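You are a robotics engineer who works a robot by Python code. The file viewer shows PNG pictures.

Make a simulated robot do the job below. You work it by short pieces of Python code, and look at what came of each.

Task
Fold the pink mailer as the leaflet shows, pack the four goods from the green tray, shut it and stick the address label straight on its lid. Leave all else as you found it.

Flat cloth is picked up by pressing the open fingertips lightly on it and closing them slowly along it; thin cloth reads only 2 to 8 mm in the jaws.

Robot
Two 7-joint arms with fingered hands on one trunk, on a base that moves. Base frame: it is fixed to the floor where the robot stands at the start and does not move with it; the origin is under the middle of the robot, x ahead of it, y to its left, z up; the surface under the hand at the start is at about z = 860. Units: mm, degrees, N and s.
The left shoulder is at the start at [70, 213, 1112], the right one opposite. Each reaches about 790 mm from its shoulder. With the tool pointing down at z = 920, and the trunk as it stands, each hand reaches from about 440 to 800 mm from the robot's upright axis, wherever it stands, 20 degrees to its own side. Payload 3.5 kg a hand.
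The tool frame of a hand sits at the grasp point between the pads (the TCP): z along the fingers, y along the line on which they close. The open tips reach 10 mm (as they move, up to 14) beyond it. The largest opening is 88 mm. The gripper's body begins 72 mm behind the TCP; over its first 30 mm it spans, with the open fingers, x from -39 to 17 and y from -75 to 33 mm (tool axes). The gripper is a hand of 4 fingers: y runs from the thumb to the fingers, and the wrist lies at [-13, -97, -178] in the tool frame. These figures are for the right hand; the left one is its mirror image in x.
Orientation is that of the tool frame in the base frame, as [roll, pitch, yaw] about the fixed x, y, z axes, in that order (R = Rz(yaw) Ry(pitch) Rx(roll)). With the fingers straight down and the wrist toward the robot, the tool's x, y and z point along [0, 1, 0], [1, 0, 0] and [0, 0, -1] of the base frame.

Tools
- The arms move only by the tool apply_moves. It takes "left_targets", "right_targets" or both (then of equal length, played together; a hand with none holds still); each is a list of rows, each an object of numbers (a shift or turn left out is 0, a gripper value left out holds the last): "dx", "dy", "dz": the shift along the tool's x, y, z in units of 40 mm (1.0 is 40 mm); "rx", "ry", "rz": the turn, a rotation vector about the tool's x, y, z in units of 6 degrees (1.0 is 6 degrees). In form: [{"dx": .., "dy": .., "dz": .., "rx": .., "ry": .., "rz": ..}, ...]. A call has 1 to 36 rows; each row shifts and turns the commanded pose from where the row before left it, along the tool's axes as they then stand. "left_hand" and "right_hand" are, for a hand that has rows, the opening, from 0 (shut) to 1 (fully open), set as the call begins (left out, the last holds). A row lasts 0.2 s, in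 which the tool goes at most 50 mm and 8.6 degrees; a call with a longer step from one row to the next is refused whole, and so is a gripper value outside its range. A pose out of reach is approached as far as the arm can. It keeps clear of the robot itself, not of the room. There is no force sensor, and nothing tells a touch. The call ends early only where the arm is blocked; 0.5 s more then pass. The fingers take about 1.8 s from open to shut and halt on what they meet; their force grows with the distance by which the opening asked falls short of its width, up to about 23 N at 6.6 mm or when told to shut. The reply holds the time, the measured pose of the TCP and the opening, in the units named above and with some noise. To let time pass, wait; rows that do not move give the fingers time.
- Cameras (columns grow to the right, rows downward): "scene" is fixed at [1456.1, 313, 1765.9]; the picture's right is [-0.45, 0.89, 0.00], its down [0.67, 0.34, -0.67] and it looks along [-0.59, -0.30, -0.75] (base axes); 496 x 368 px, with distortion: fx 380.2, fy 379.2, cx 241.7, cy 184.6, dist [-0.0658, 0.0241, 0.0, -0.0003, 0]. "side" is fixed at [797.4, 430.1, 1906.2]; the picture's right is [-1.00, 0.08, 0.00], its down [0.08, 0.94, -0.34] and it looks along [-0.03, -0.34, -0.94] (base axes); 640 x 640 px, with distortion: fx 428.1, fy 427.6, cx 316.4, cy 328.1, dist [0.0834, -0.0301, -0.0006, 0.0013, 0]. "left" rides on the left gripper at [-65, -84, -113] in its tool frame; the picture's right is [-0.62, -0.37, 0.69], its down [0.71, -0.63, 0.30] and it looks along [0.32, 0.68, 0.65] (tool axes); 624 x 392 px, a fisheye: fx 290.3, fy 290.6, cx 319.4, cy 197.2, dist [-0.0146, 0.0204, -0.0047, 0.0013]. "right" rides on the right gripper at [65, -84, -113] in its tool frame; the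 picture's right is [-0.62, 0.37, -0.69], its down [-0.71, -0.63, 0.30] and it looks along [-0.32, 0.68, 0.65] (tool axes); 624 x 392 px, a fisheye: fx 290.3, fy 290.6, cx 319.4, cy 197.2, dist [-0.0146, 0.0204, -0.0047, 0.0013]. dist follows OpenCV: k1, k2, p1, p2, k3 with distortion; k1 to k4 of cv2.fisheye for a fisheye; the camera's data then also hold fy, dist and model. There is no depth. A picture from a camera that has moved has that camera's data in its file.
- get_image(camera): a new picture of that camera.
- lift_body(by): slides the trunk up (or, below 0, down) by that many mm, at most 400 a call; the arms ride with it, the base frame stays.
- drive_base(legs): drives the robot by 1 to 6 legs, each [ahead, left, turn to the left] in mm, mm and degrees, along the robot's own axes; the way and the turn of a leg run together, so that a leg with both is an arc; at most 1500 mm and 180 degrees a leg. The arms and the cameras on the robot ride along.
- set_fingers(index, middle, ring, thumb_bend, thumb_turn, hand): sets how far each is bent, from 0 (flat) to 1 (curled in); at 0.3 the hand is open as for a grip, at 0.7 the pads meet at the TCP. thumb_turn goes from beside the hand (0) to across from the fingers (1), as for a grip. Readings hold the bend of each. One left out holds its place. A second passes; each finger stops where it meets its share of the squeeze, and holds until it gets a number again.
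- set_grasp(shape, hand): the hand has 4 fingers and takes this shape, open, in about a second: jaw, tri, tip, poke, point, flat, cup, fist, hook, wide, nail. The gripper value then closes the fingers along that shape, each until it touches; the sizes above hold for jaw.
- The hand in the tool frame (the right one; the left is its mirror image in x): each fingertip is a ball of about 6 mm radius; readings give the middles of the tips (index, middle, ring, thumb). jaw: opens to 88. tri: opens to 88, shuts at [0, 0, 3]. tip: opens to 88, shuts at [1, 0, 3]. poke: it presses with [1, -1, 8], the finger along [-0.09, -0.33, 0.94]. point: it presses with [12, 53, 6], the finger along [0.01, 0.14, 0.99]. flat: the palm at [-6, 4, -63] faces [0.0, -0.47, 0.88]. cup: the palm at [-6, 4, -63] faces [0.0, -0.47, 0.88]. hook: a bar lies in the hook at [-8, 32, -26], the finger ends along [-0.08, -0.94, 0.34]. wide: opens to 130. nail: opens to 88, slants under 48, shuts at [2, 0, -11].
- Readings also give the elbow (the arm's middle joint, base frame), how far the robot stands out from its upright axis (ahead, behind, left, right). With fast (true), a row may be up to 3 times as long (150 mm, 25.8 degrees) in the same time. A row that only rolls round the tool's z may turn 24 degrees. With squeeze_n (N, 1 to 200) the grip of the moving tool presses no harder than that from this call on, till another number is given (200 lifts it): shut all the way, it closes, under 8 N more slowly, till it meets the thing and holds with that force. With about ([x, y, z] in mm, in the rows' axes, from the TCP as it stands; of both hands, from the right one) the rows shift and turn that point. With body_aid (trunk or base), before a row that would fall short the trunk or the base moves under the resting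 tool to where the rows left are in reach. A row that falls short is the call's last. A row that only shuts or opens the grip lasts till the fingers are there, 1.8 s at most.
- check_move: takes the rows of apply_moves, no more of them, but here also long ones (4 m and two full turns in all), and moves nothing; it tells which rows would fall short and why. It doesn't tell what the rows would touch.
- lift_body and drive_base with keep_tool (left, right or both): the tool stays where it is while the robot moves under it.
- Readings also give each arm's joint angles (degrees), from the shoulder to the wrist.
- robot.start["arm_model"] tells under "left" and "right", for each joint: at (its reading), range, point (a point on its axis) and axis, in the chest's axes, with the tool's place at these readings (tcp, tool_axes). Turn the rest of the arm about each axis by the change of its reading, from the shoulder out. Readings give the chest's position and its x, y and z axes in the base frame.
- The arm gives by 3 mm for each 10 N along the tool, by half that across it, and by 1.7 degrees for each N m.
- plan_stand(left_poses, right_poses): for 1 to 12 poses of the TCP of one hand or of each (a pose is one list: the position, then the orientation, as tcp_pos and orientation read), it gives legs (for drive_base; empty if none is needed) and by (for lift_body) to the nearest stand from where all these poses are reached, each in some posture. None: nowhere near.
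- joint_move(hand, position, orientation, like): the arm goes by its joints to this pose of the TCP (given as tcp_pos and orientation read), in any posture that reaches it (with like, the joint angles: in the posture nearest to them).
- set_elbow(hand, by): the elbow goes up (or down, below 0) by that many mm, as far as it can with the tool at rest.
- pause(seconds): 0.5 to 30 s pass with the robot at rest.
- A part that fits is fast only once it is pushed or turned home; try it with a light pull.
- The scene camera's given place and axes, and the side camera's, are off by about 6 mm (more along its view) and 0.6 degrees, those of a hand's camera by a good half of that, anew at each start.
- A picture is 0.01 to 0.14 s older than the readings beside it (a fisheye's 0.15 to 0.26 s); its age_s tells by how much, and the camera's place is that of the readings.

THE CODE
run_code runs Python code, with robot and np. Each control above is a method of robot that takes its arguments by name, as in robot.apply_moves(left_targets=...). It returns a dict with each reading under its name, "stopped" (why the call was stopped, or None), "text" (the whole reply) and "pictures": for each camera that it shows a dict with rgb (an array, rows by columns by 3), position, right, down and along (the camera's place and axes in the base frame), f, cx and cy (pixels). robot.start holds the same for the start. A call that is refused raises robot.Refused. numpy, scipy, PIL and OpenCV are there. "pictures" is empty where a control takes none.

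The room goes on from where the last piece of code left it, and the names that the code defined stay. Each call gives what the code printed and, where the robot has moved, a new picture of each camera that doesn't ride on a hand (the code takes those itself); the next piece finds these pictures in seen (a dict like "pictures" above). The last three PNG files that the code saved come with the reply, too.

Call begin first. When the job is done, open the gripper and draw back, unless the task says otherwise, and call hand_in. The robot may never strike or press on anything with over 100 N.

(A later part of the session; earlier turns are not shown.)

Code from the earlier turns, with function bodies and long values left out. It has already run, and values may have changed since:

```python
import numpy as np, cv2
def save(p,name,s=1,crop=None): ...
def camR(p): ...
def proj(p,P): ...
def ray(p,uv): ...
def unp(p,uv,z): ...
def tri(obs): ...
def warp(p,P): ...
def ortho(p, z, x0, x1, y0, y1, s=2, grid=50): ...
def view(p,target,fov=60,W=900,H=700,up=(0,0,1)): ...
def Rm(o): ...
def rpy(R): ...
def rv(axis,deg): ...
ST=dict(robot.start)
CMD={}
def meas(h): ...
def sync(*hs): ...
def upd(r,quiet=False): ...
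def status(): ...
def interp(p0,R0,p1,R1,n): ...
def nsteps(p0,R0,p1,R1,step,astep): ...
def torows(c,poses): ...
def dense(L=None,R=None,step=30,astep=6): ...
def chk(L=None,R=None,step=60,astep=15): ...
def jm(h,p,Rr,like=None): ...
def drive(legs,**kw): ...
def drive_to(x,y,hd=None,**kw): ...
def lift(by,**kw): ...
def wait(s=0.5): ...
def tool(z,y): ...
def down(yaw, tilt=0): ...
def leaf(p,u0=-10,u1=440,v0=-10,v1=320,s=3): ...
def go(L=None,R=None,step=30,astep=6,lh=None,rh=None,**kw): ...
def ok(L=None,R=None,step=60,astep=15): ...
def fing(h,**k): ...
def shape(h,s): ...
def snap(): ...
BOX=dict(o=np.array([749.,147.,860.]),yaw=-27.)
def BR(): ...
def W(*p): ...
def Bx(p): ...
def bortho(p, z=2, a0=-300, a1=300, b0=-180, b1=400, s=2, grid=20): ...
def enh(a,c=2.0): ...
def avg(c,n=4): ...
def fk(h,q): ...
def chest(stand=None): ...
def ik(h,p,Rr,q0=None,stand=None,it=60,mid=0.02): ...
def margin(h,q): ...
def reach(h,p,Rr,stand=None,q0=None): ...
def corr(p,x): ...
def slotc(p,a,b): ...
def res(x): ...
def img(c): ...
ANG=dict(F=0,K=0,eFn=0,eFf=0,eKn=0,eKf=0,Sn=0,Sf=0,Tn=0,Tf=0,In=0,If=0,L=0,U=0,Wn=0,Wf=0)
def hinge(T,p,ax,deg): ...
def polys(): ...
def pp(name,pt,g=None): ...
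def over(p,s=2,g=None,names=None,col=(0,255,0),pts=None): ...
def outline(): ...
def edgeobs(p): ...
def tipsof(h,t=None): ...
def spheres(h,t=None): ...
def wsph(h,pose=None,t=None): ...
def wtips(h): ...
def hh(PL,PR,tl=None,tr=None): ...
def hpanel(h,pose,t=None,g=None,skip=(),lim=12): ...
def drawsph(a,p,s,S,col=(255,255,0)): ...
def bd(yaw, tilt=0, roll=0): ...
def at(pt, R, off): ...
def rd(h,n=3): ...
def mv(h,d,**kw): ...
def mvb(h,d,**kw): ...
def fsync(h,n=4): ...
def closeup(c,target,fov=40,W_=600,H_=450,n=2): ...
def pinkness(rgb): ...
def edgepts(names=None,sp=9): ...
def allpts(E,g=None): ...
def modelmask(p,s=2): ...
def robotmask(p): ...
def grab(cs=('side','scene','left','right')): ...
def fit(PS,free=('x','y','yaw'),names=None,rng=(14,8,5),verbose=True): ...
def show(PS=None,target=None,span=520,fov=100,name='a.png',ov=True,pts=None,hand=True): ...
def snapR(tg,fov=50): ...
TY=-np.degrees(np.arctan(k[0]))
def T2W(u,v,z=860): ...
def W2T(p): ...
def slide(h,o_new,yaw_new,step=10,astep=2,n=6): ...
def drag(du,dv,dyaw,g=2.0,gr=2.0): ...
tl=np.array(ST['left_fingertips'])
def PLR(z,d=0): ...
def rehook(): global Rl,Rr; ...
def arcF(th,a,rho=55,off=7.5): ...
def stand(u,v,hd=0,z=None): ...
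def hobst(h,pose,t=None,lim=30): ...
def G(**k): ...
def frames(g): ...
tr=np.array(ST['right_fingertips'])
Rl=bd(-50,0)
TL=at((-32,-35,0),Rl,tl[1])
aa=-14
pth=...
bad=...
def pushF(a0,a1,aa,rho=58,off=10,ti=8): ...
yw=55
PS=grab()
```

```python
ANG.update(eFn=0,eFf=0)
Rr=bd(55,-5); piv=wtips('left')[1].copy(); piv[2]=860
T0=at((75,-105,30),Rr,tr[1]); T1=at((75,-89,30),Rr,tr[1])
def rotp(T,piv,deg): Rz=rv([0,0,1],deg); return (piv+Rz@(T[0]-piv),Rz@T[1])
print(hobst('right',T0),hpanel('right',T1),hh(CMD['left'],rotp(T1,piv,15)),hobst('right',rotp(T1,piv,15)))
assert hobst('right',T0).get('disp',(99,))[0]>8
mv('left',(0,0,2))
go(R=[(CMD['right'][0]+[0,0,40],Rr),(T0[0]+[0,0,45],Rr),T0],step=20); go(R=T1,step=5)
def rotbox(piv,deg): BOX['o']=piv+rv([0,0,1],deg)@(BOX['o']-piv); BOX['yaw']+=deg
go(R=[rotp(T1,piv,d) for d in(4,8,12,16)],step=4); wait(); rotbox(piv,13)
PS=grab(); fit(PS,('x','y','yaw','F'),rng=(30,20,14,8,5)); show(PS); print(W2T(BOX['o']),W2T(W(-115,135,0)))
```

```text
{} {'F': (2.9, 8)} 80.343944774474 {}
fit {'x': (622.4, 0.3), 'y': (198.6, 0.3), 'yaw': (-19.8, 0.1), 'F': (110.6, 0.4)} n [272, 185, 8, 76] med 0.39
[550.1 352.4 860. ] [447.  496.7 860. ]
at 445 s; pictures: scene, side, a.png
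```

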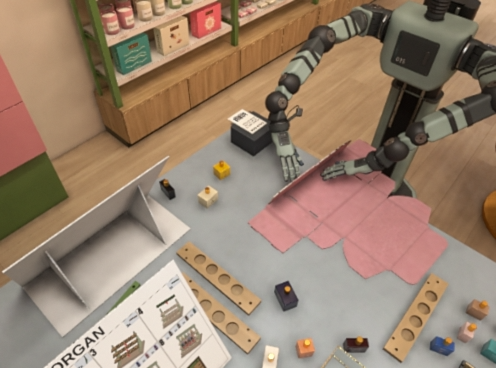

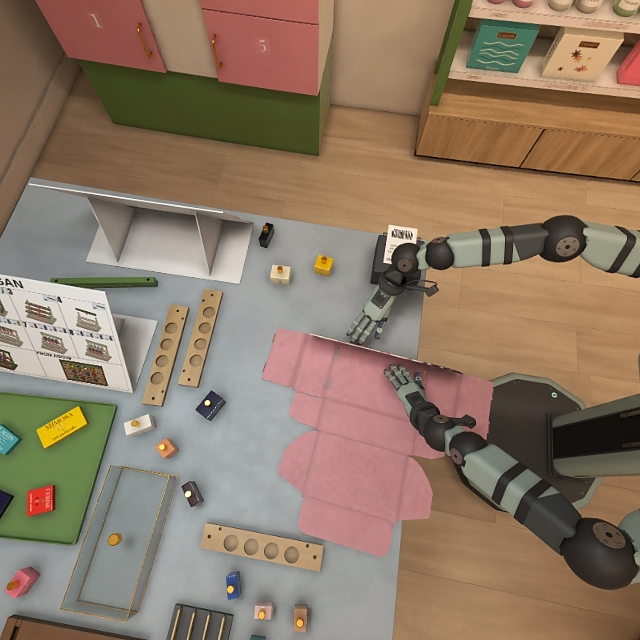

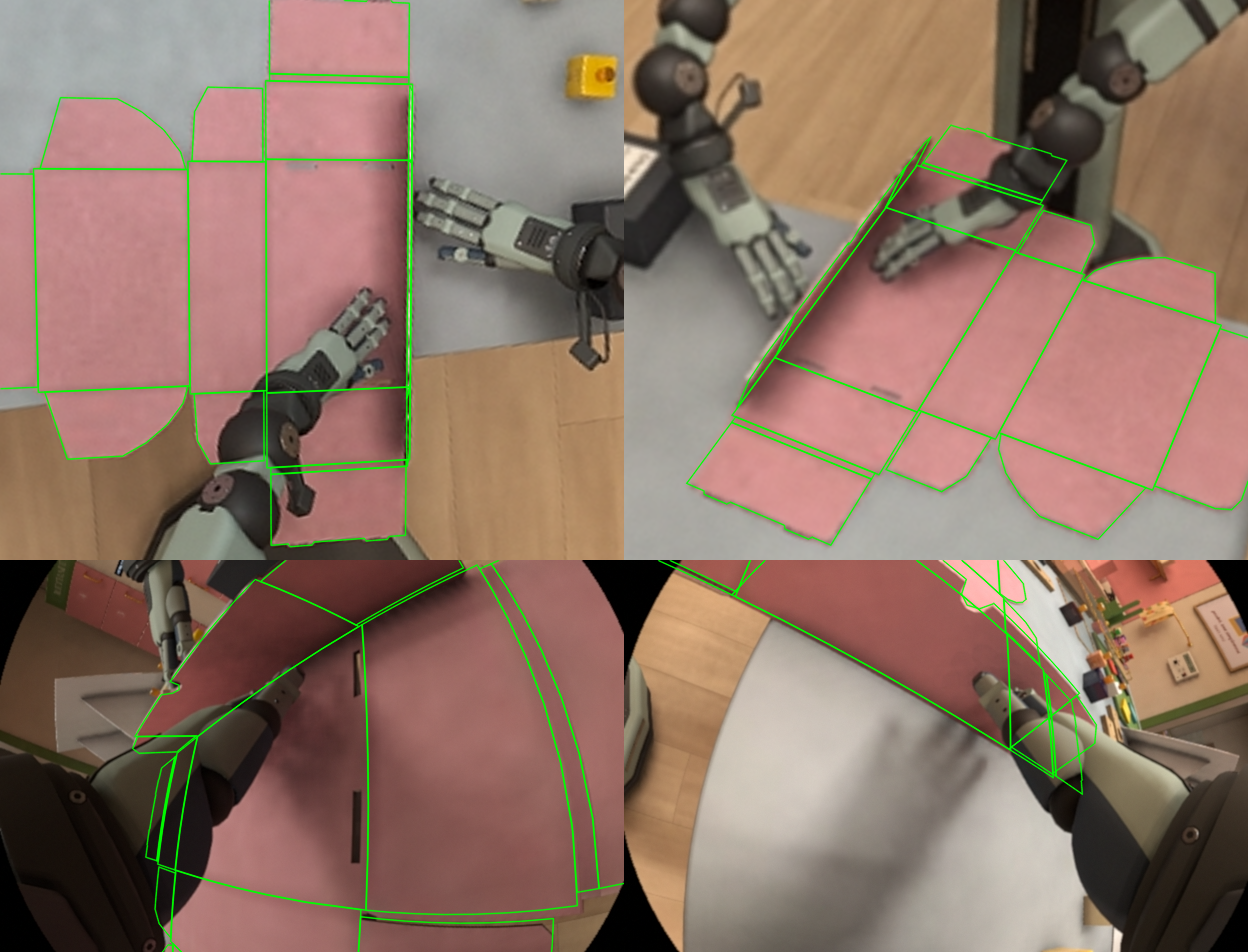

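```python
mv('left',(0,0,3),step=1); wait(); PS=grab(); fit(PS,('x','y','yaw','F'),rng=(20,14,8,5)); print(W2T(BOX['o']),W2T(W(-115,135,0)),W2T(W(100,370,0)),meas('left')[0]-CMD['left'][0])
go(R=[rotp(T1,piv,d) for d in(19,)],step=3); wait(); PS=grab(); fit(PS,('x','y','yaw','F'),rng=(20,14,8,5)); print(W2T(BOX['o']),W2T(W(-115,135,0)),W2T(W(100,370,0)))
show(PS,target=W(0,150,0),span=700)
```

```text
fit {'x': (621.5, 0.4), 'y': (197.0, 0.2), 'yaw': (-19.7, 0.1), 'F': (107.5, 0.4)} n [283, 175, 6, 75] med 0.49
[549.7 350.6 860. ] [446.2 494.6 860. ] [679.8 711.2 860. ] [ 0.9 -0.3  1.8]
fit {'x': (620.7, 0.3), 'y': (204.3, 0.2), 'yaw': (-16.1, 0.1), 'F': (104.2, 0.3)} n [209, 172, 10, 74] med 0.28
[547.  357.5 860. ] [434.6 494.6 860. ] [654.1 725.5 860. ]
at 448 s; pictures: scene, side, a.png
```

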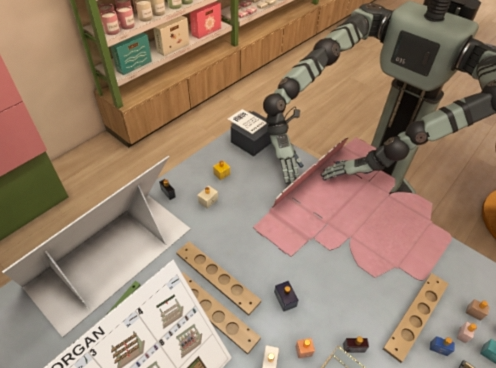

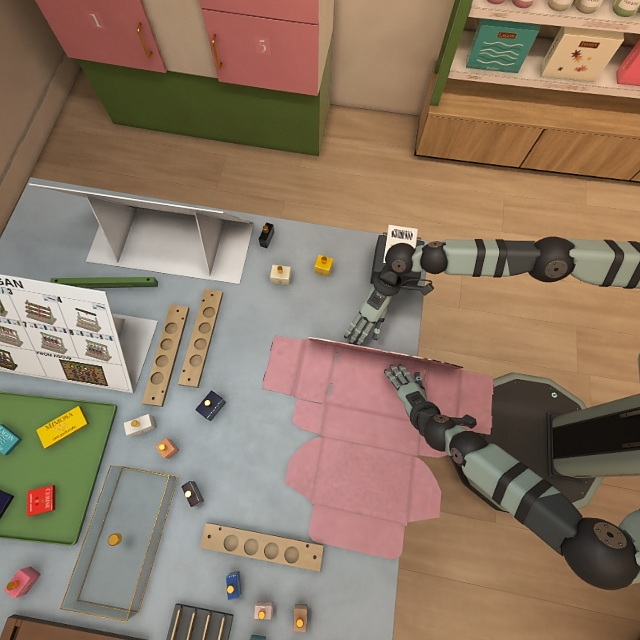

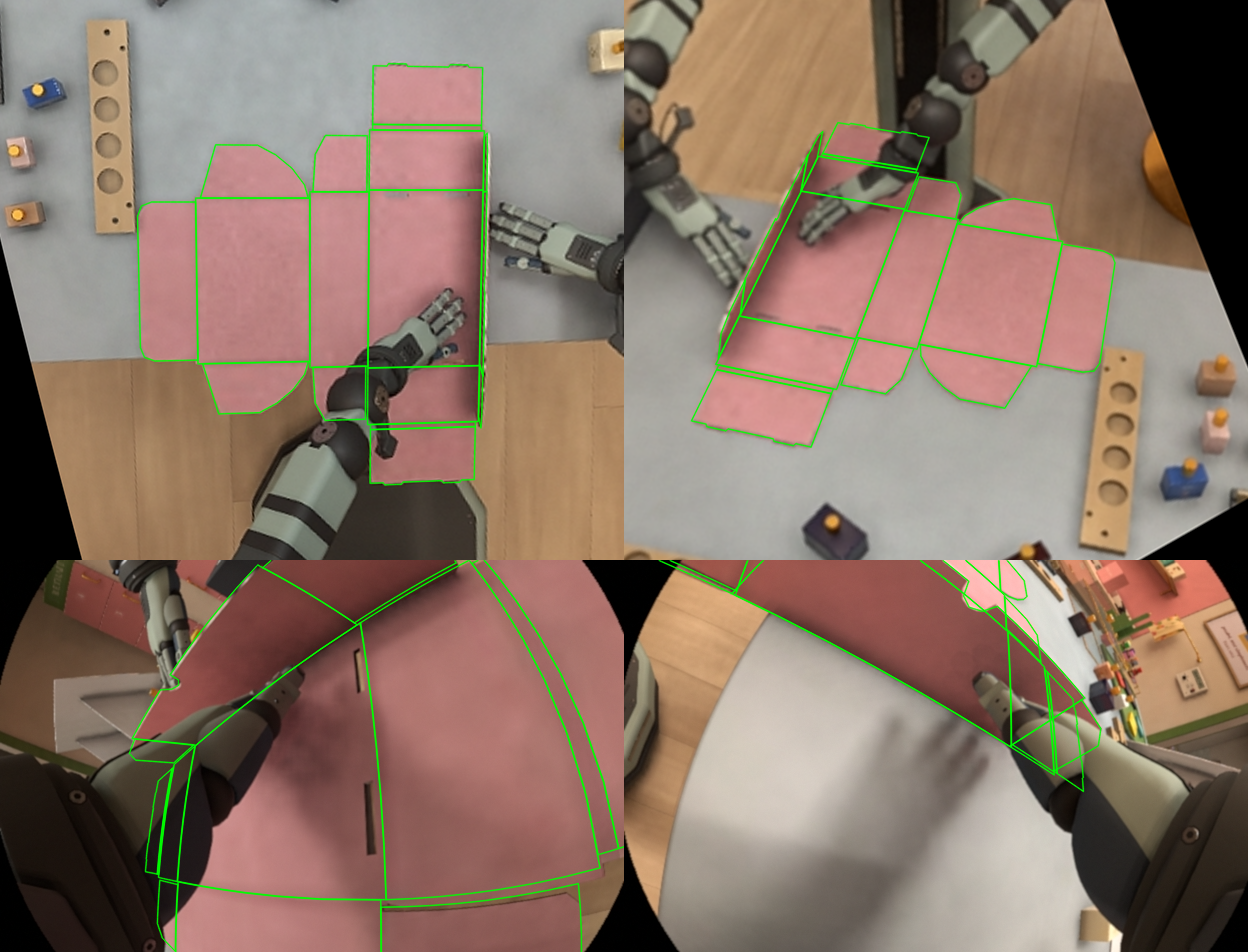

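```python
p,R=CMD['right']; go(R=[(p+BR()@np.array([0,-25,5]),R),(p+BR()@np.array([0,-25,110]),R)],step=15)
mv('left',(0,0,110),step=20); wait(1); ANG['F']=90
PS=grab(); fit(PS,('x','y','yaw','F'),rng=(20,14,8,5))
def arcK(th,a,rho=60,off=9): q=arcF(th,a,rho,off); return q*[1,-1,1]
tlj=np.array([[-10,81,-21],[9,89,-16],[27,82,-20],[0,-50,1]])
TRh=at((-72,45,0),bd(72,-3),tr[1]); TRh2=at((-72,0,0),bd(72,-3),tr[1])
print(hpanel('right',TRh),hobst('right',TRh),hpanel('right',TRh2),reach('right',*TRh))
pthK=[(0,(-160,190,-22),-45,50),(0,(-114,140,-16),-45,50),(15,arcK(15,-110),-45,48),(30,arcK(30,-85),-50,42),(50,arcK(50,-62),-58,28),(90,arcK(90,-62),-60,15),(130,arcK(130,-62),-60,10)]
for th_,pt,yw_,ti in pthK:
    T=at(pt,bd(yw_,ti),tlj[1]); H=TRh if th_<100 else TRh2
    print(th_,round(hh(T,H,tlj)),hobst('left',T,tlj),hpanel('left',T,tlj,g=G(K=th_)),'|',hpanel('right',H,g=G(K=th_)),[int(reach('left',*T,stand(u,v,0,z))[0]) for u,v,z in((-110,320,1137),(-160,400,1137),(-160,400,1050))])
print([int(reach('right',*TRh,stand(u,v,0,z))[0]) for u,v,z in((-110,320,1137),(-160,400,1137),(-160,400,1050))])
```

```text
fit {'x': (619.3, 0.2), 'y': (202.8, 0.2), 'yaw': (-16.2, 0.1), 'F': (90.5, 0.3)} n [177, 165, 64, 123] med 0.39
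{'base': (-4.4, 26), 'F': (-3.1, 42), 'eFn': (0.2, 42)} {'table': (-6.0, 17)} {'base': (-4.7, 26), 'F': (-13.9, 36), 'eFn': (-10.7, 30)} (34.82288810879332, array([106.5,  11.8,  45.6,  80.1,  15.5, -18.9, -77.9]))
0 150 {} {} | {'base': (-4.4, 26), 'F': (-3.1, 42), 'eFn': (0.2, 42)} [12, 17, 29]
0 87 {'table': (6.5, 26)} {'K': (10.6, 17), 'L': (11.7, 25), 'eKn': (5.6, 6), 'Wn': (7.6, 23)} | {'base': (-4.4, 26), 'F': (-3.1, 42), 'eFn': (0.2, 42)} [17, 21, 30]
15 80 {'table': (4.1, 26)} {'K': (2.6, 17), 'L': (8.6, 25), 'eKn': (-1.2, 6), 'Wn': (8.0, 24)} | {'base': (-4.4, 26), 'F': (-3.1, 42), 'eFn': (0.2, 42)} [23, 26, 37]
30 73 {} {'K': (-0.1, 7), 'L': (6.6, 6), 'eKn': (-0.4, 6), 'Wn': (1.7, 5)} | {'base': (-4.4, 26), 'F': (-3.1, 42), 'eFn': (0.2, 42)} [36, 38, 50]
50 70 {} {'K': (0.3, 7), 'L': (1.3, 6), 'Wn': (7.7, 5)} | {'base': (-4.4, 26), 'F': (-3.1, 42), 'eFn': (0.2, 42)} [58, 61, 58]
90 47 {} {'K': (0.9, 8), 'L': (6.8, 7)} | {'base': (-4.4, 26), 'F': (-3.1, 42), 'eFn': (0.2, 42)} [51, 56, 54]
130 47 {} {'K': (2.6, 17), 'L': (10.4, 8)} | {'base': (-4.7, 26), 'F': (-13.9, 36), 'eFn': (-10.7, 30)} [48, 49, 52]
[34, 39, 40]
at 453 s; pictures: scene, side
```

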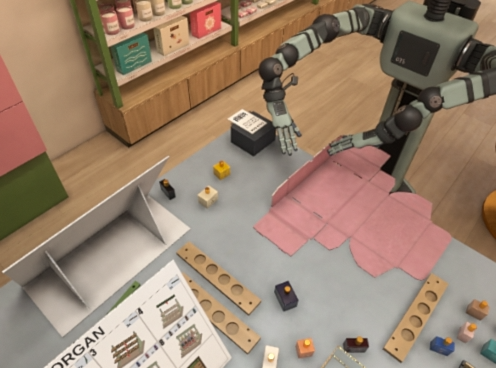

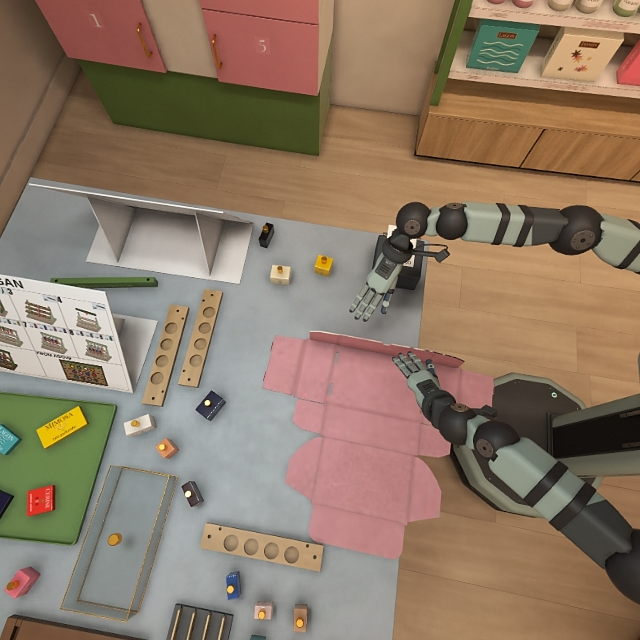

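```python
def mind(d): return min([v[0] for v in d.values()]+[99])
for bb,ths in((45,(0,60,95)),(20,(95,133)),(0,(95,133))):
    out=[]
    for yw_ in(20,35,50,65):
        for ti in(-15,-8,0):
            H=at((-70,bb,5),bd(yw_,ti),tr[1]); c=min(mind(hpanel('right',H,g=G(K=t_),skip=('base',),lim=99)) for t_ in ths)
            out.append((round(c),yw_,ti,int(reach('right',*H,stand(-160,400,0,1080))[0])))
    print(bb,sorted(out)[::-1][:6])
```

```text
45 [(20, 65, -15, 31), (16, 50, -8, 40), (15, 50, -15, 33), (13, 65, -8, 38), (10, 35, 0, 42), (8, 35, -8, 37)]
20 [(-4, 50, 0, 49), (-4, 35, 0, 45), (-7, 65, -8, 41), (-10, 50, -8, 43), (-11, 20, 0, 39), (-14, 65, 0, 47)]
0 [(0, 20, 0, 42), (-7, 35, 0, 44), (-8, 50, -8, 46), (-9, 50, -15, 39), (-10, 35, -8, 44), (-11, 65, -8, 43)]
at 453 s; pictures: none, as the robot has not moved
```

```python
for bb,ths in((5,(95,133)),(-10,(95,133)),(-25,(95,133))):
    out=[]
    for yw_ in(-10,0,10,20):
        for ti in(0,6,12,17):
            H=at((-70,bb,5),bd(yw_,ti),tr[1]); c=min(mind(hpanel('right',H,g=G(K=t_),skip=('base',),lim=99)) for t_ in ths)
            out.append((round(c),yw_,ti,int(reach('right',*H,stand(-160,400,0,1080))[0]),round(hh(at(arcK(130,-62),bd(-60,10),tlj[1]),H,tlj))))
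    print(bb,sorted(out)[::-1][:6])
go(L=((CMD['left'][0]+BR()@np.array([-60,150,30])),bd(-40,10)),step=30)
lift(-50); b=T2W(-160,390); drive_to(b[0],b[1],TY); wait(1); fsync('left'); fsync('right')
fing('left',index=0,middle=0,ring=0,thumb_bend=0.3,thumb_turn=1); wait(2); tlj=np.array(ST['left_fingertips']); print(tlj); status()
```

```text
5 [(7, 20, 6, 38, 26), (7, 10, 17, 36, 27), (7, 10, 12, 37, 25), (6, 20, 12, 35, 29), (5, 20, 17, 34, 32), (-1, 10, 6, 36, 21)]
-10 [(11, 10, 12, 36, 35), (8, 0, 12, 26, 30), (7, 10, 17, 35, 38), (7, 10, 6, 38, 32), (7, 0, 17, 25, 32), (3, 20, 0, 41, 34)]
-25 [(11, 0, 12, 28, 42), (8, 0, 6, 29, 39), (8, -10, 17, 14, 38), (7, 0, 17, 26, 44), (7, -10, 12, 17, 35), (4, 10, 0, 37, 43)]
base [-55.4, 419.1, -14.9]
[[-10.9  80.6 -21.1]
 [  8.7  88.7 -16.7]
 [ 26.8  81.6 -20.1]
 [ -4.3 -51.4   0.9]]
left [501.1 496.8 938.9] [169.8   0.   33.5] gap 118.4 err [0. 0. 0.] j [133  62  46 113  31  -8 -77] elb [ 259  818 1181]
right [570.1 104.7 940.4] [-174.8   -0.1  137.2] gap 0.1 err [ 0.  -0.1  0. ] j [106   7  32  27  10 -66 -73] elb [ 237  102 1146]
base [-55.4, 419.1, -14.9] chest [-50.1, 418.7, 1088.5] t 466.7
at 467 s; pictures: scene, side
```

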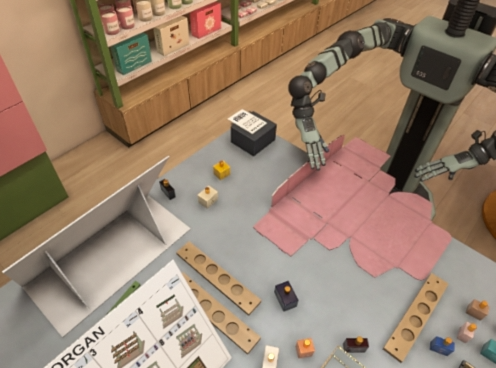

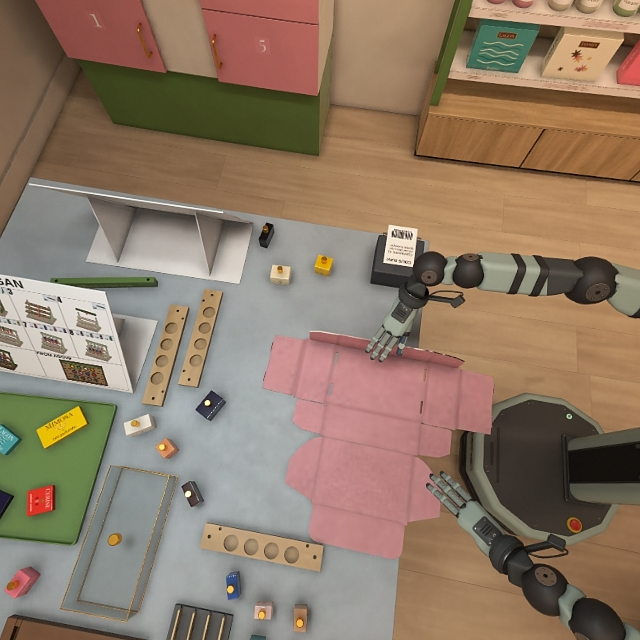

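```python
lib11=r'''
def clear(L=None,R=None,tl=None,tr=None,g=None,skip=(),lim=8,pr=True):
    out=dense(L,R,15,8); n=len(next(iter(out.values()))); res={}
    for i in range(n):
        P={h:(out[h][i] if h in out else CMD[h]) for h in('left','right')}; t={'left':tl,'right':tr}
        d=hh(P['left'],P['right'],tl,tr)
        if d<res.get('hands',(lim+4,))[0]: res['hands']=(round(float(d),1),i)
        for h in out:
            for k,v in list(hobst(h,P[h],t[h],lim+6).items())+list(hpanel(h,P[h],t[h],g,skip,lim).items()):
                if k in skip: continue
                if v[0]<res.get(h[0]+':'+k,(99,))[0]: res[h[0]+':'+k]=(v[0],i,v[1])
    if pr and res: print('clear of',n,res)
    return res
def sgo(L=None,R=None,skip=(),mn=2,g=None,tl=None,tr=None,**kw):
    res=clear(L,R,tl,tr,g,skip)
    if mind(res)<mn: raise RuntimeError('too close')
    if not ok(L,R): raise RuntimeError('out of reach')
    return go(L,R,**kw)
def mind(d): return min([v[0] for v in d.values()]+[99])
def up(h,dz,d=(0,0)): return (CMD[h][0]+BR()@np.array([d[0],d[1],dz],float),CMD[h][1])
def errs(): return {h:np.round(meas(h)[0]-CMD[h][0],1).tolist() for h in CMD}
'''
open('lib11.py','w').write(lib11); exec(lib11)
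PS=grab(); fit(PS,('x','y','yaw','F'))
Rr=bd(52,-8)
go(R=up('right',30))
sgo(R=[at((-72,45,120),Rr,tr[1]),at((-72,45,18),Rr,tr[1])],step=20); go(R=at((-72,45,-1),Rr,tr[1]),step=4)
Rl=bd(-45,50)
sgo(L=[at((-210,240,80),Rl,tlj[1]),at((-215,240,-25),Rl,tlj[1]),at((-160,190,-25),Rl,tlj[1]),at((-114,140,-17),Rl,tlj[1])],step=20); wait()
PS=grab(); fit(PS,('x','y','yaw','F')); show(PS,pts=wtips('left')); print(errs(),Bx(wtips('left')),Bx(wtips('right')))
```

```text
fit {'x': (619.6, 0.3), 'y': (203.4, 0.1), 'yaw': (-16.3, 0.1), 'F': (89.9, 0.4)} n [189, 193, 93, 110] med 0.34
clear of 17 {'r:table': (8.4, 16, 17), 'r:base': (7.2, 16, 17)}
clear of 25 {'l:table': (5.8, 24, 26), 'l:eKn': (7.5, 24, 6)}
fit {'x': (621.8, 0.3), 'y': (205.2, 0.2), 'yaw': (-16.5, 0.1), 'F': (89.7, 0.4)} n [167, 162, 17, 62] med 0.31
{'left': [-0.1, 0.4, -0.3], 'right': [1.4, 0.7, 4.3]} [[-135.9  129.9  -20.7]
 [-115.6  138.4  -17.6]
 [-108.4  155.7  -20.6]
 [-175.9  184.5 -135. ]] [[ -92.6   49.2   10.9]
 [ -73.    43.5    6.2]
 [ -62.2   26.2   10.4]
 [-130.6   40.3   32.6]]
at 479 s; pictures: scene, side, a.png
```

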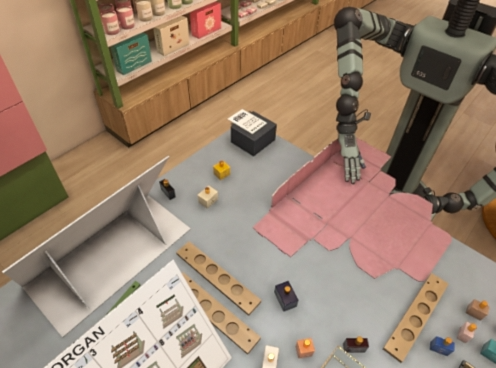

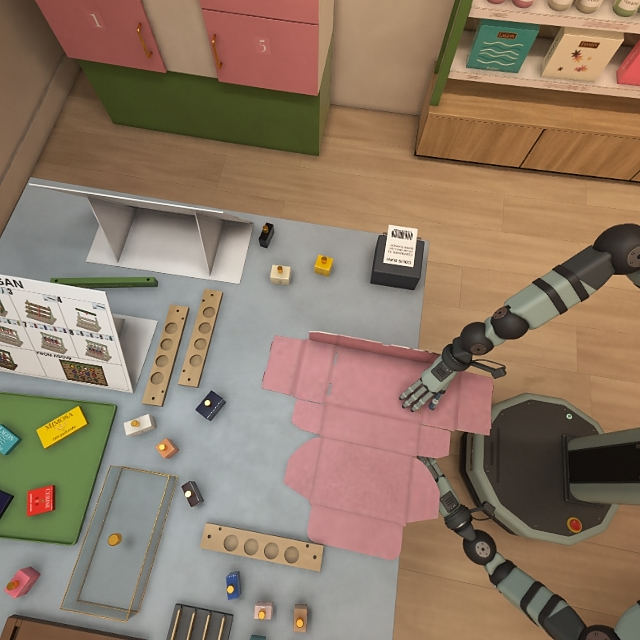

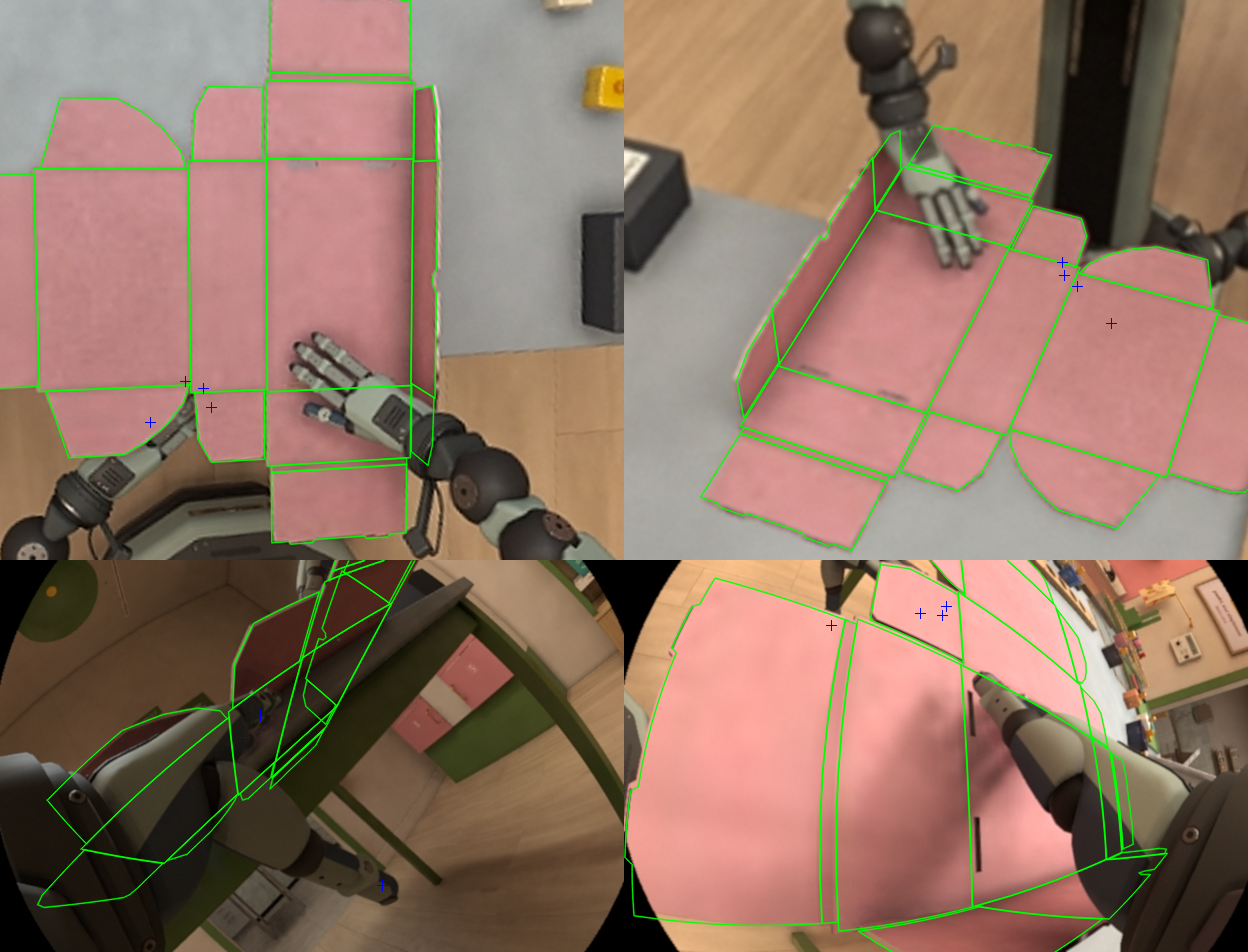

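```python
wp=[at(arcK(t_,-113,62,9),bd(yw_,ti),tlj[1]) for t_,yw_,ti in((0,-45,50),(15,-45,48),(30,-45,45),(45,-45,40))]
go(L=wp,step=6); wait(); ANG['K']=44
PS=grab(); fit(PS,('x','y','yaw','K','L','rF'),rng=(30,20,14,8,5)); show(PS,pts=wtips('left'),target=W(0,100,50),span=600); print(errs())
```

```text
fit {'x': (622.9, 0.3), 'y': (202.6, 0.2), 'yaw': (-16.4, 0.1), 'K': (34.4, 0.5), 'L': (-0.5, 0.7), 'rF': (0.4, 0.1)} n [155, 138, 204, 58] med 0.31
{'left': [1.3, 2.1, -3.1], 'right': [1.8, 0.0, 5.4]}
at 482 s; pictures: scene, side, a.png
```

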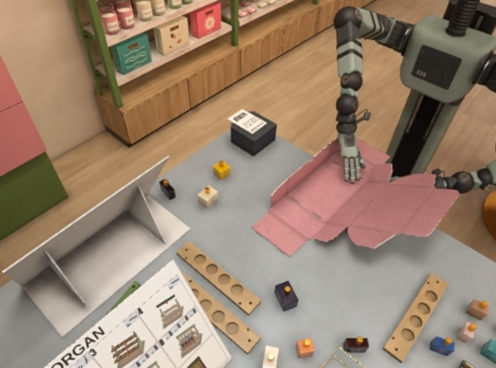

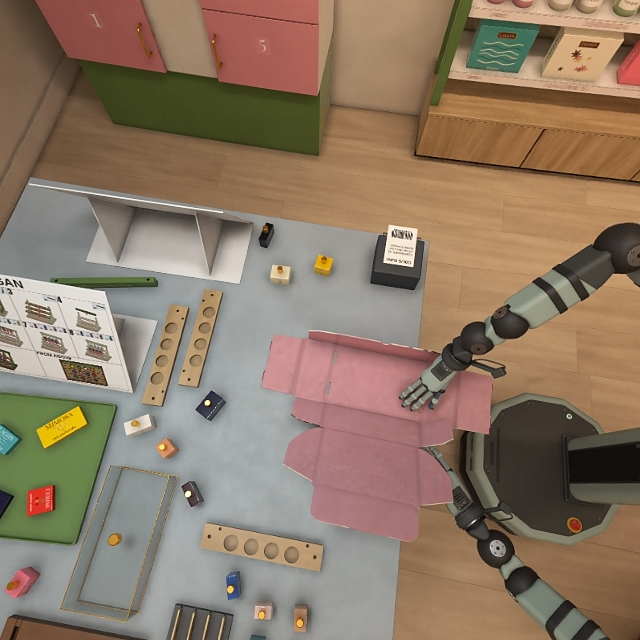

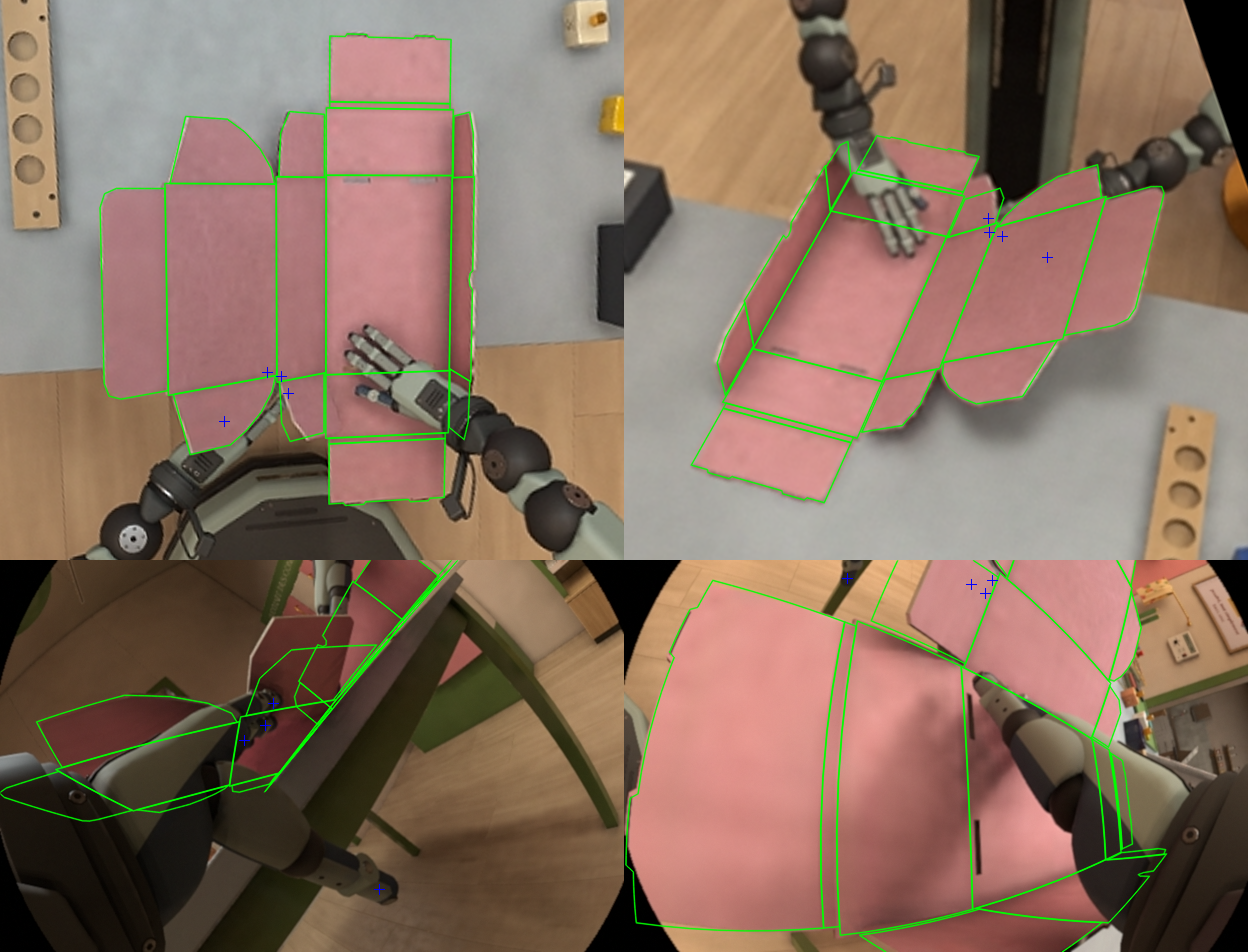

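```python
wp=[at(arcK(t_,a_,60,9),bd(yw_,ti),tlj[1]) for t_,a_,yw_,ti in((44,-105,-52,38),(44,-92,-60,35),(46,-80,-62,32),(55,-72,-62,28),(65,-66,-62,24))]
print(clear(L=wp,g=G(K=60),skip=('K','L','eKn','Wn')))
go(L=wp,step=5,astep=3); wait(); ANG['K']=62
PS=grab(); fit(PS,('x','y','yaw','K','L','eKn'),rng=(30,20,14,8,5)); show(PS,pts=wtips('left'),target=W(0,80,80),span=600); print(errs(),Bx(wtips('left')),Bx(wtips('right')))
```

```text
{}
fit {'x': (622.9, 0.3), 'y': (200.7, 0.3), 'yaw': (-16.3, 0.1), 'K': (63.9, 0.5), 'L': (-3.2, 0.6), 'eKn': (5.6, 1.0)} n [152, 154, 40, 63] med 0.37
{'left': [2.0, 0.4, -0.1], 'right': [1.6, -2.1, 5.1]} [[ -85.8  111.5   48.8]
 [ -63.5  111.9   52.9]
 [ -51.9  128.3   51.7]
 [-128.4  213.6  -21.4]] [[ -93.1   50.3   11.8]
 [ -73.7   44.8    6.1]
 [ -63.    27.    11.4]
 [-131.3   42.    33.5]]
at 487 s; pictures: scene, side, a.png
```

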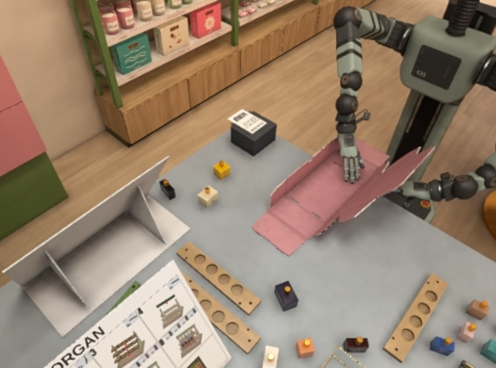

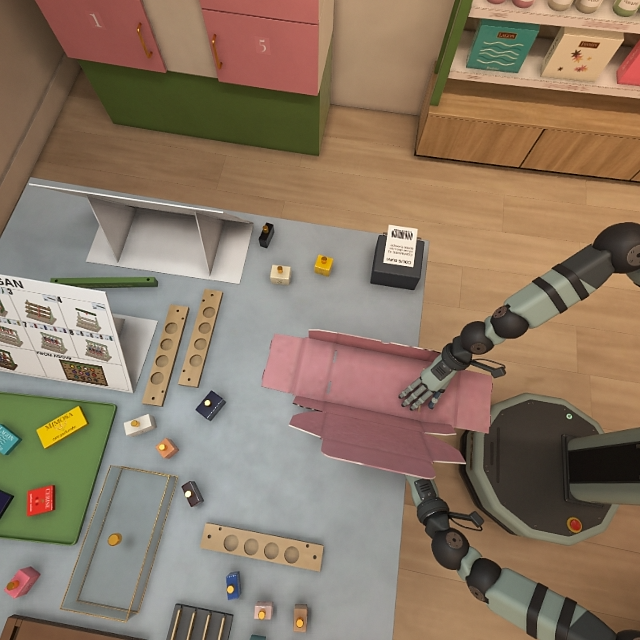

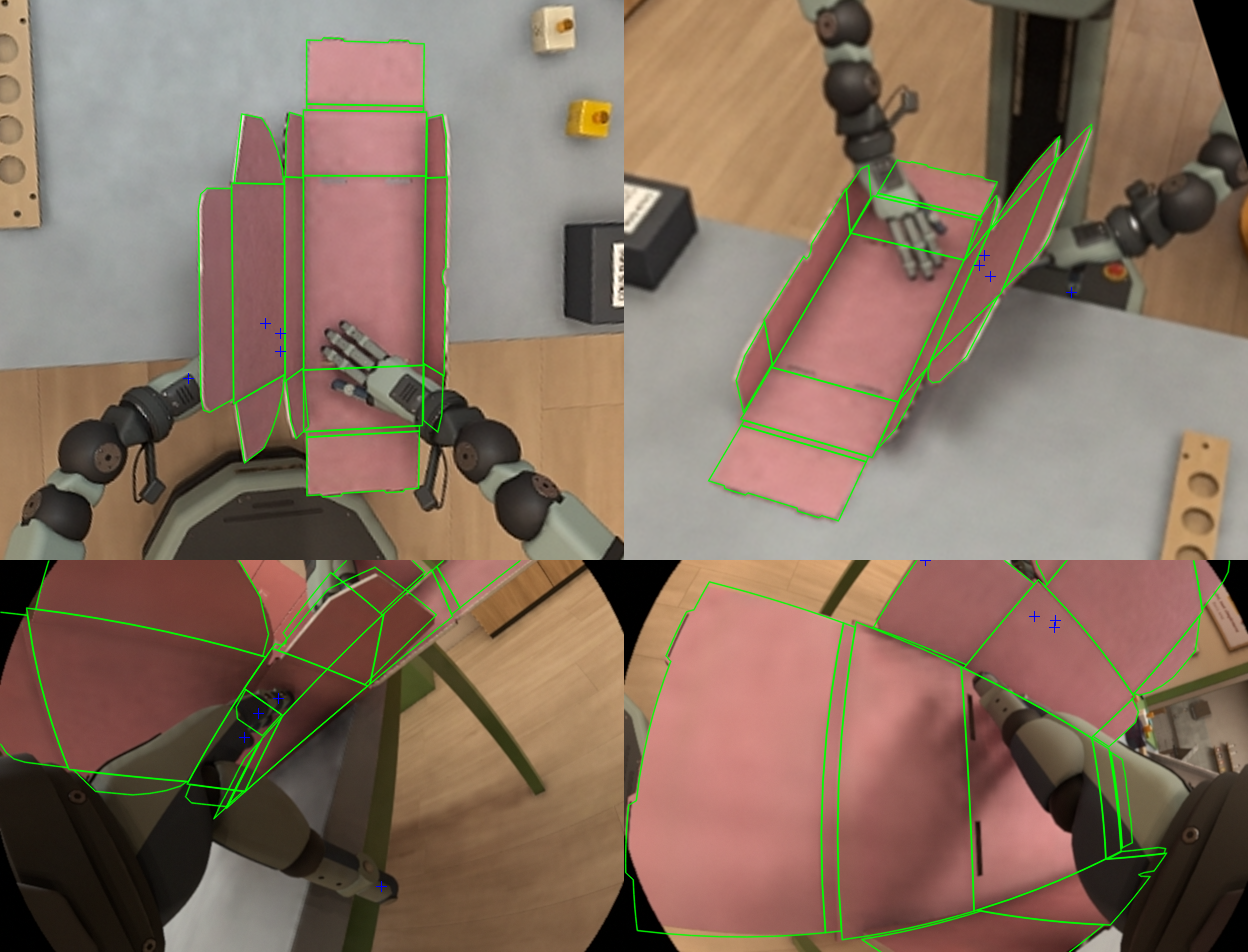

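```python
ANG.update(rF=0,L=0)
def pushK(a0,a1,aa=-66,rho=60,off=9,yw_=-62,ti=20):
    n=max(1,int(abs(a1-a0)/10)); go(L=[at(arcK(t_,aa,rho,off),bd(yw_,ti),tlj[1]) for t_ in np.linspace(a0,a1,n+1)[1:]],step=6); wait()
print(hpanel('right',meas('right'),g=G(K=100)))
pushK(65,100); ANG['K']=100; PS=grab(); fit(PS,('x','y','yaw','K','L'),rng=(30,20,14,8,5)); print(errs())
pushK(100,48); wait(1); ANG['K']=62; PS=grab(); fit(PS,('x','y','yaw','K','L','eKn'),rng=(40,30,20,14,8,5)); show(PS,pts=wtips('left'),target=W(0,80,80),span=600); print(errs())
```

```text
{'base': (-1.1, 17)}
fit {'x': (622.3, 0.3), 'y': (202.4, 0.2), 'yaw': (-15.9, 0.1), 'K': (100.6, 0.7), 'L': (-3.3, 1.0)} n [142, 161, 73, 52] med 0.28
{'left': [2.1, 0.3, 1.9], 'right': [0.4, -0.8, 3.9]}
fit {'x': (622.4, 0.3), 'y': (201.9, 0.3), 'yaw': (-15.7, 0.1), 'K': (61.0, 0.5), 'L': (-3.9, 0.7), 'eKn': (5.6, 1.0)} n [161, 157, 47, 61] med 0.35
{'left': [-0.1, -0.0, 0.3], 'right': [0.7, -0.4, 4.2]}
at 494 s; pictures: scene, side, a.png
```

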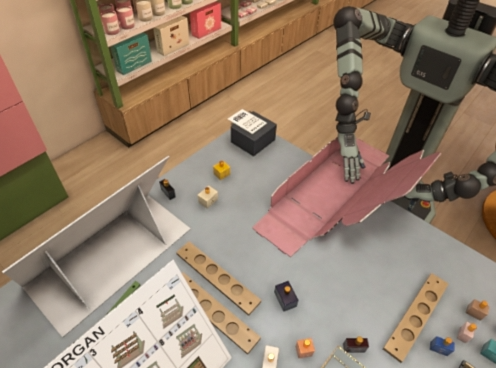

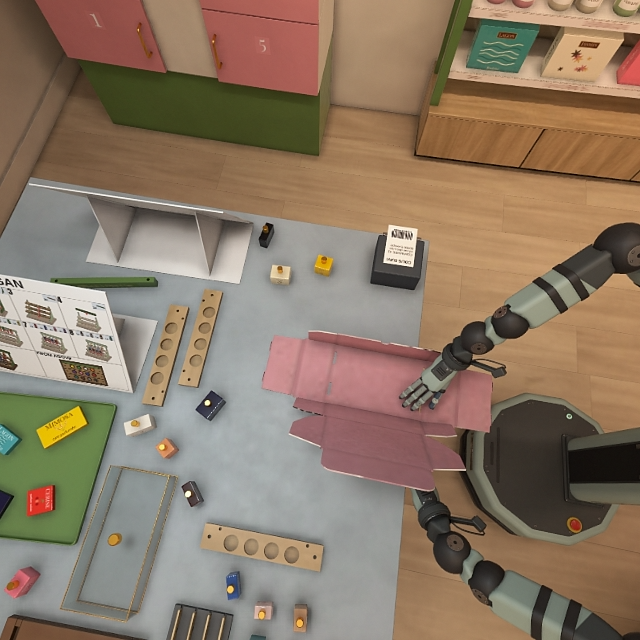

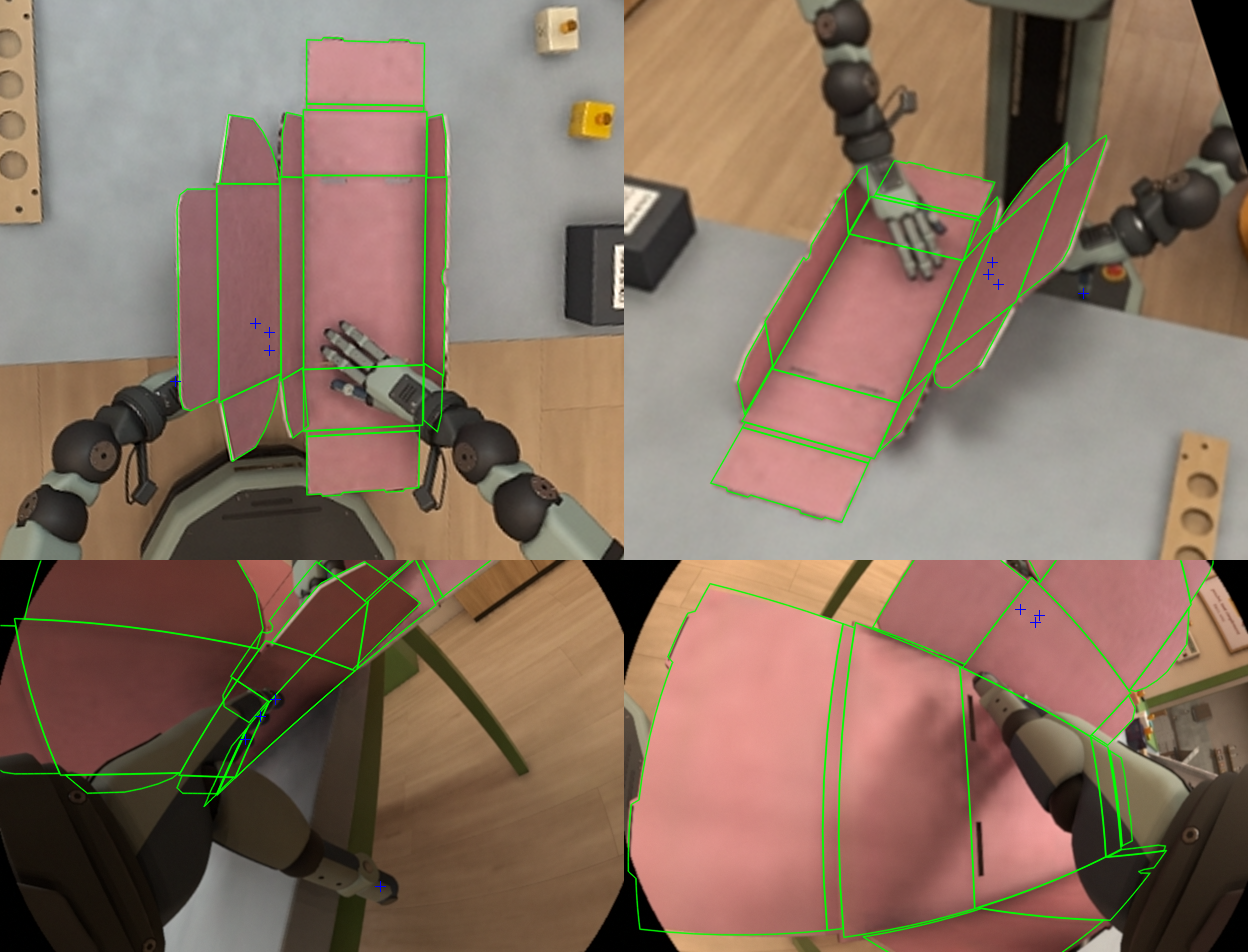

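```python
go(R=up('right',14),step=5)
Rr=bd(10,12)
sgo(R=[at((-72,30,45),bd(30,-3),tr[1]),at((-70,0,30),bd(12,8),tr[1]),at((-70,-8,18),Rr,tr[1])],step=15,astep=5); go(R=at((-70,-8,-1),Rr,tr[1]),step=4); wait(); print(errs())
print(hpanel('right',meas('right'),g=G(K=130)))
pushK(48,100); ANG['K']=100; PS=grab(); fit(PS,('x','y','yaw','K','L','rF'),rng=(30,20,14,8,5)); print(errs())
assert abs(ANG['rF'])<3
pushK(100,126,ti=14); ANG['K']=127; PS=grab(); fit(PS,('x','y','yaw','K','L'),rng=(30,20,14,8,5)); print(errs()); show(PS,target=W(0,0,80),span=600,name='b.png')
pushK(126,65); wait(1); ANG['K']=86;ANG['rF']=0; PS=grab(); fit(PS,('x','y','yaw','K','L','eKn'),rng=(40,30,20,14,8,5)); show(PS,pts=wtips('left'),target=W(0,40,80),span=600); print(errs())
```

```text
clear of 8 {'r:table': (5.9, 7, 17), 'r:base': (4.3, 7, 17)}
{'left': [0.7, 1.8, 0.1], 'right': [-0.7, -1.6, 3.8]}
{'base': (-0.7, 17), 'Sn': (9.9, 35)}
fit {'x': (619.1, 0.4), 'y': (202.0, 0.2), 'yaw': (-15.6, 0.1), 'K': (100.4, 0.5), 'L': (-4.2, 0.7), 'rF': (0.4, 0.1)} n [148, 152, 72, 73] med 0.26
{'left': [0.8, 1.0, 0.3], 'right': [-0.1, -2.1, 5.6]}
fit {'x': (619.6, 0.4), 'y': (202.6, 0.2), 'yaw': (-15.8, 0.1), 'K': (124.2, 0.4), 'L': (-4.3, 0.5)} n [150, 158, 69, 98] med 0.29
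{'left': [1.7, 2.7, -0.9], 'right': [1.2, -1.0, 4.0]}
fit {'x': (619.6, 0.4), 'y': (202.3, 0.3), 'yaw': (-15.9, 0.1), 'K': (81.3, 0.4), 'L': (-3.4, 0.6), 'eKn': (-0.6, 1.2)} n [139, 190, 62, 53] med 0.4
{'left': [0.4, -1.0, -1.0], 'right': [0.3, -1.0, 5.7]}
at 510 s; pictures: scene, side, b.png, a.png
```

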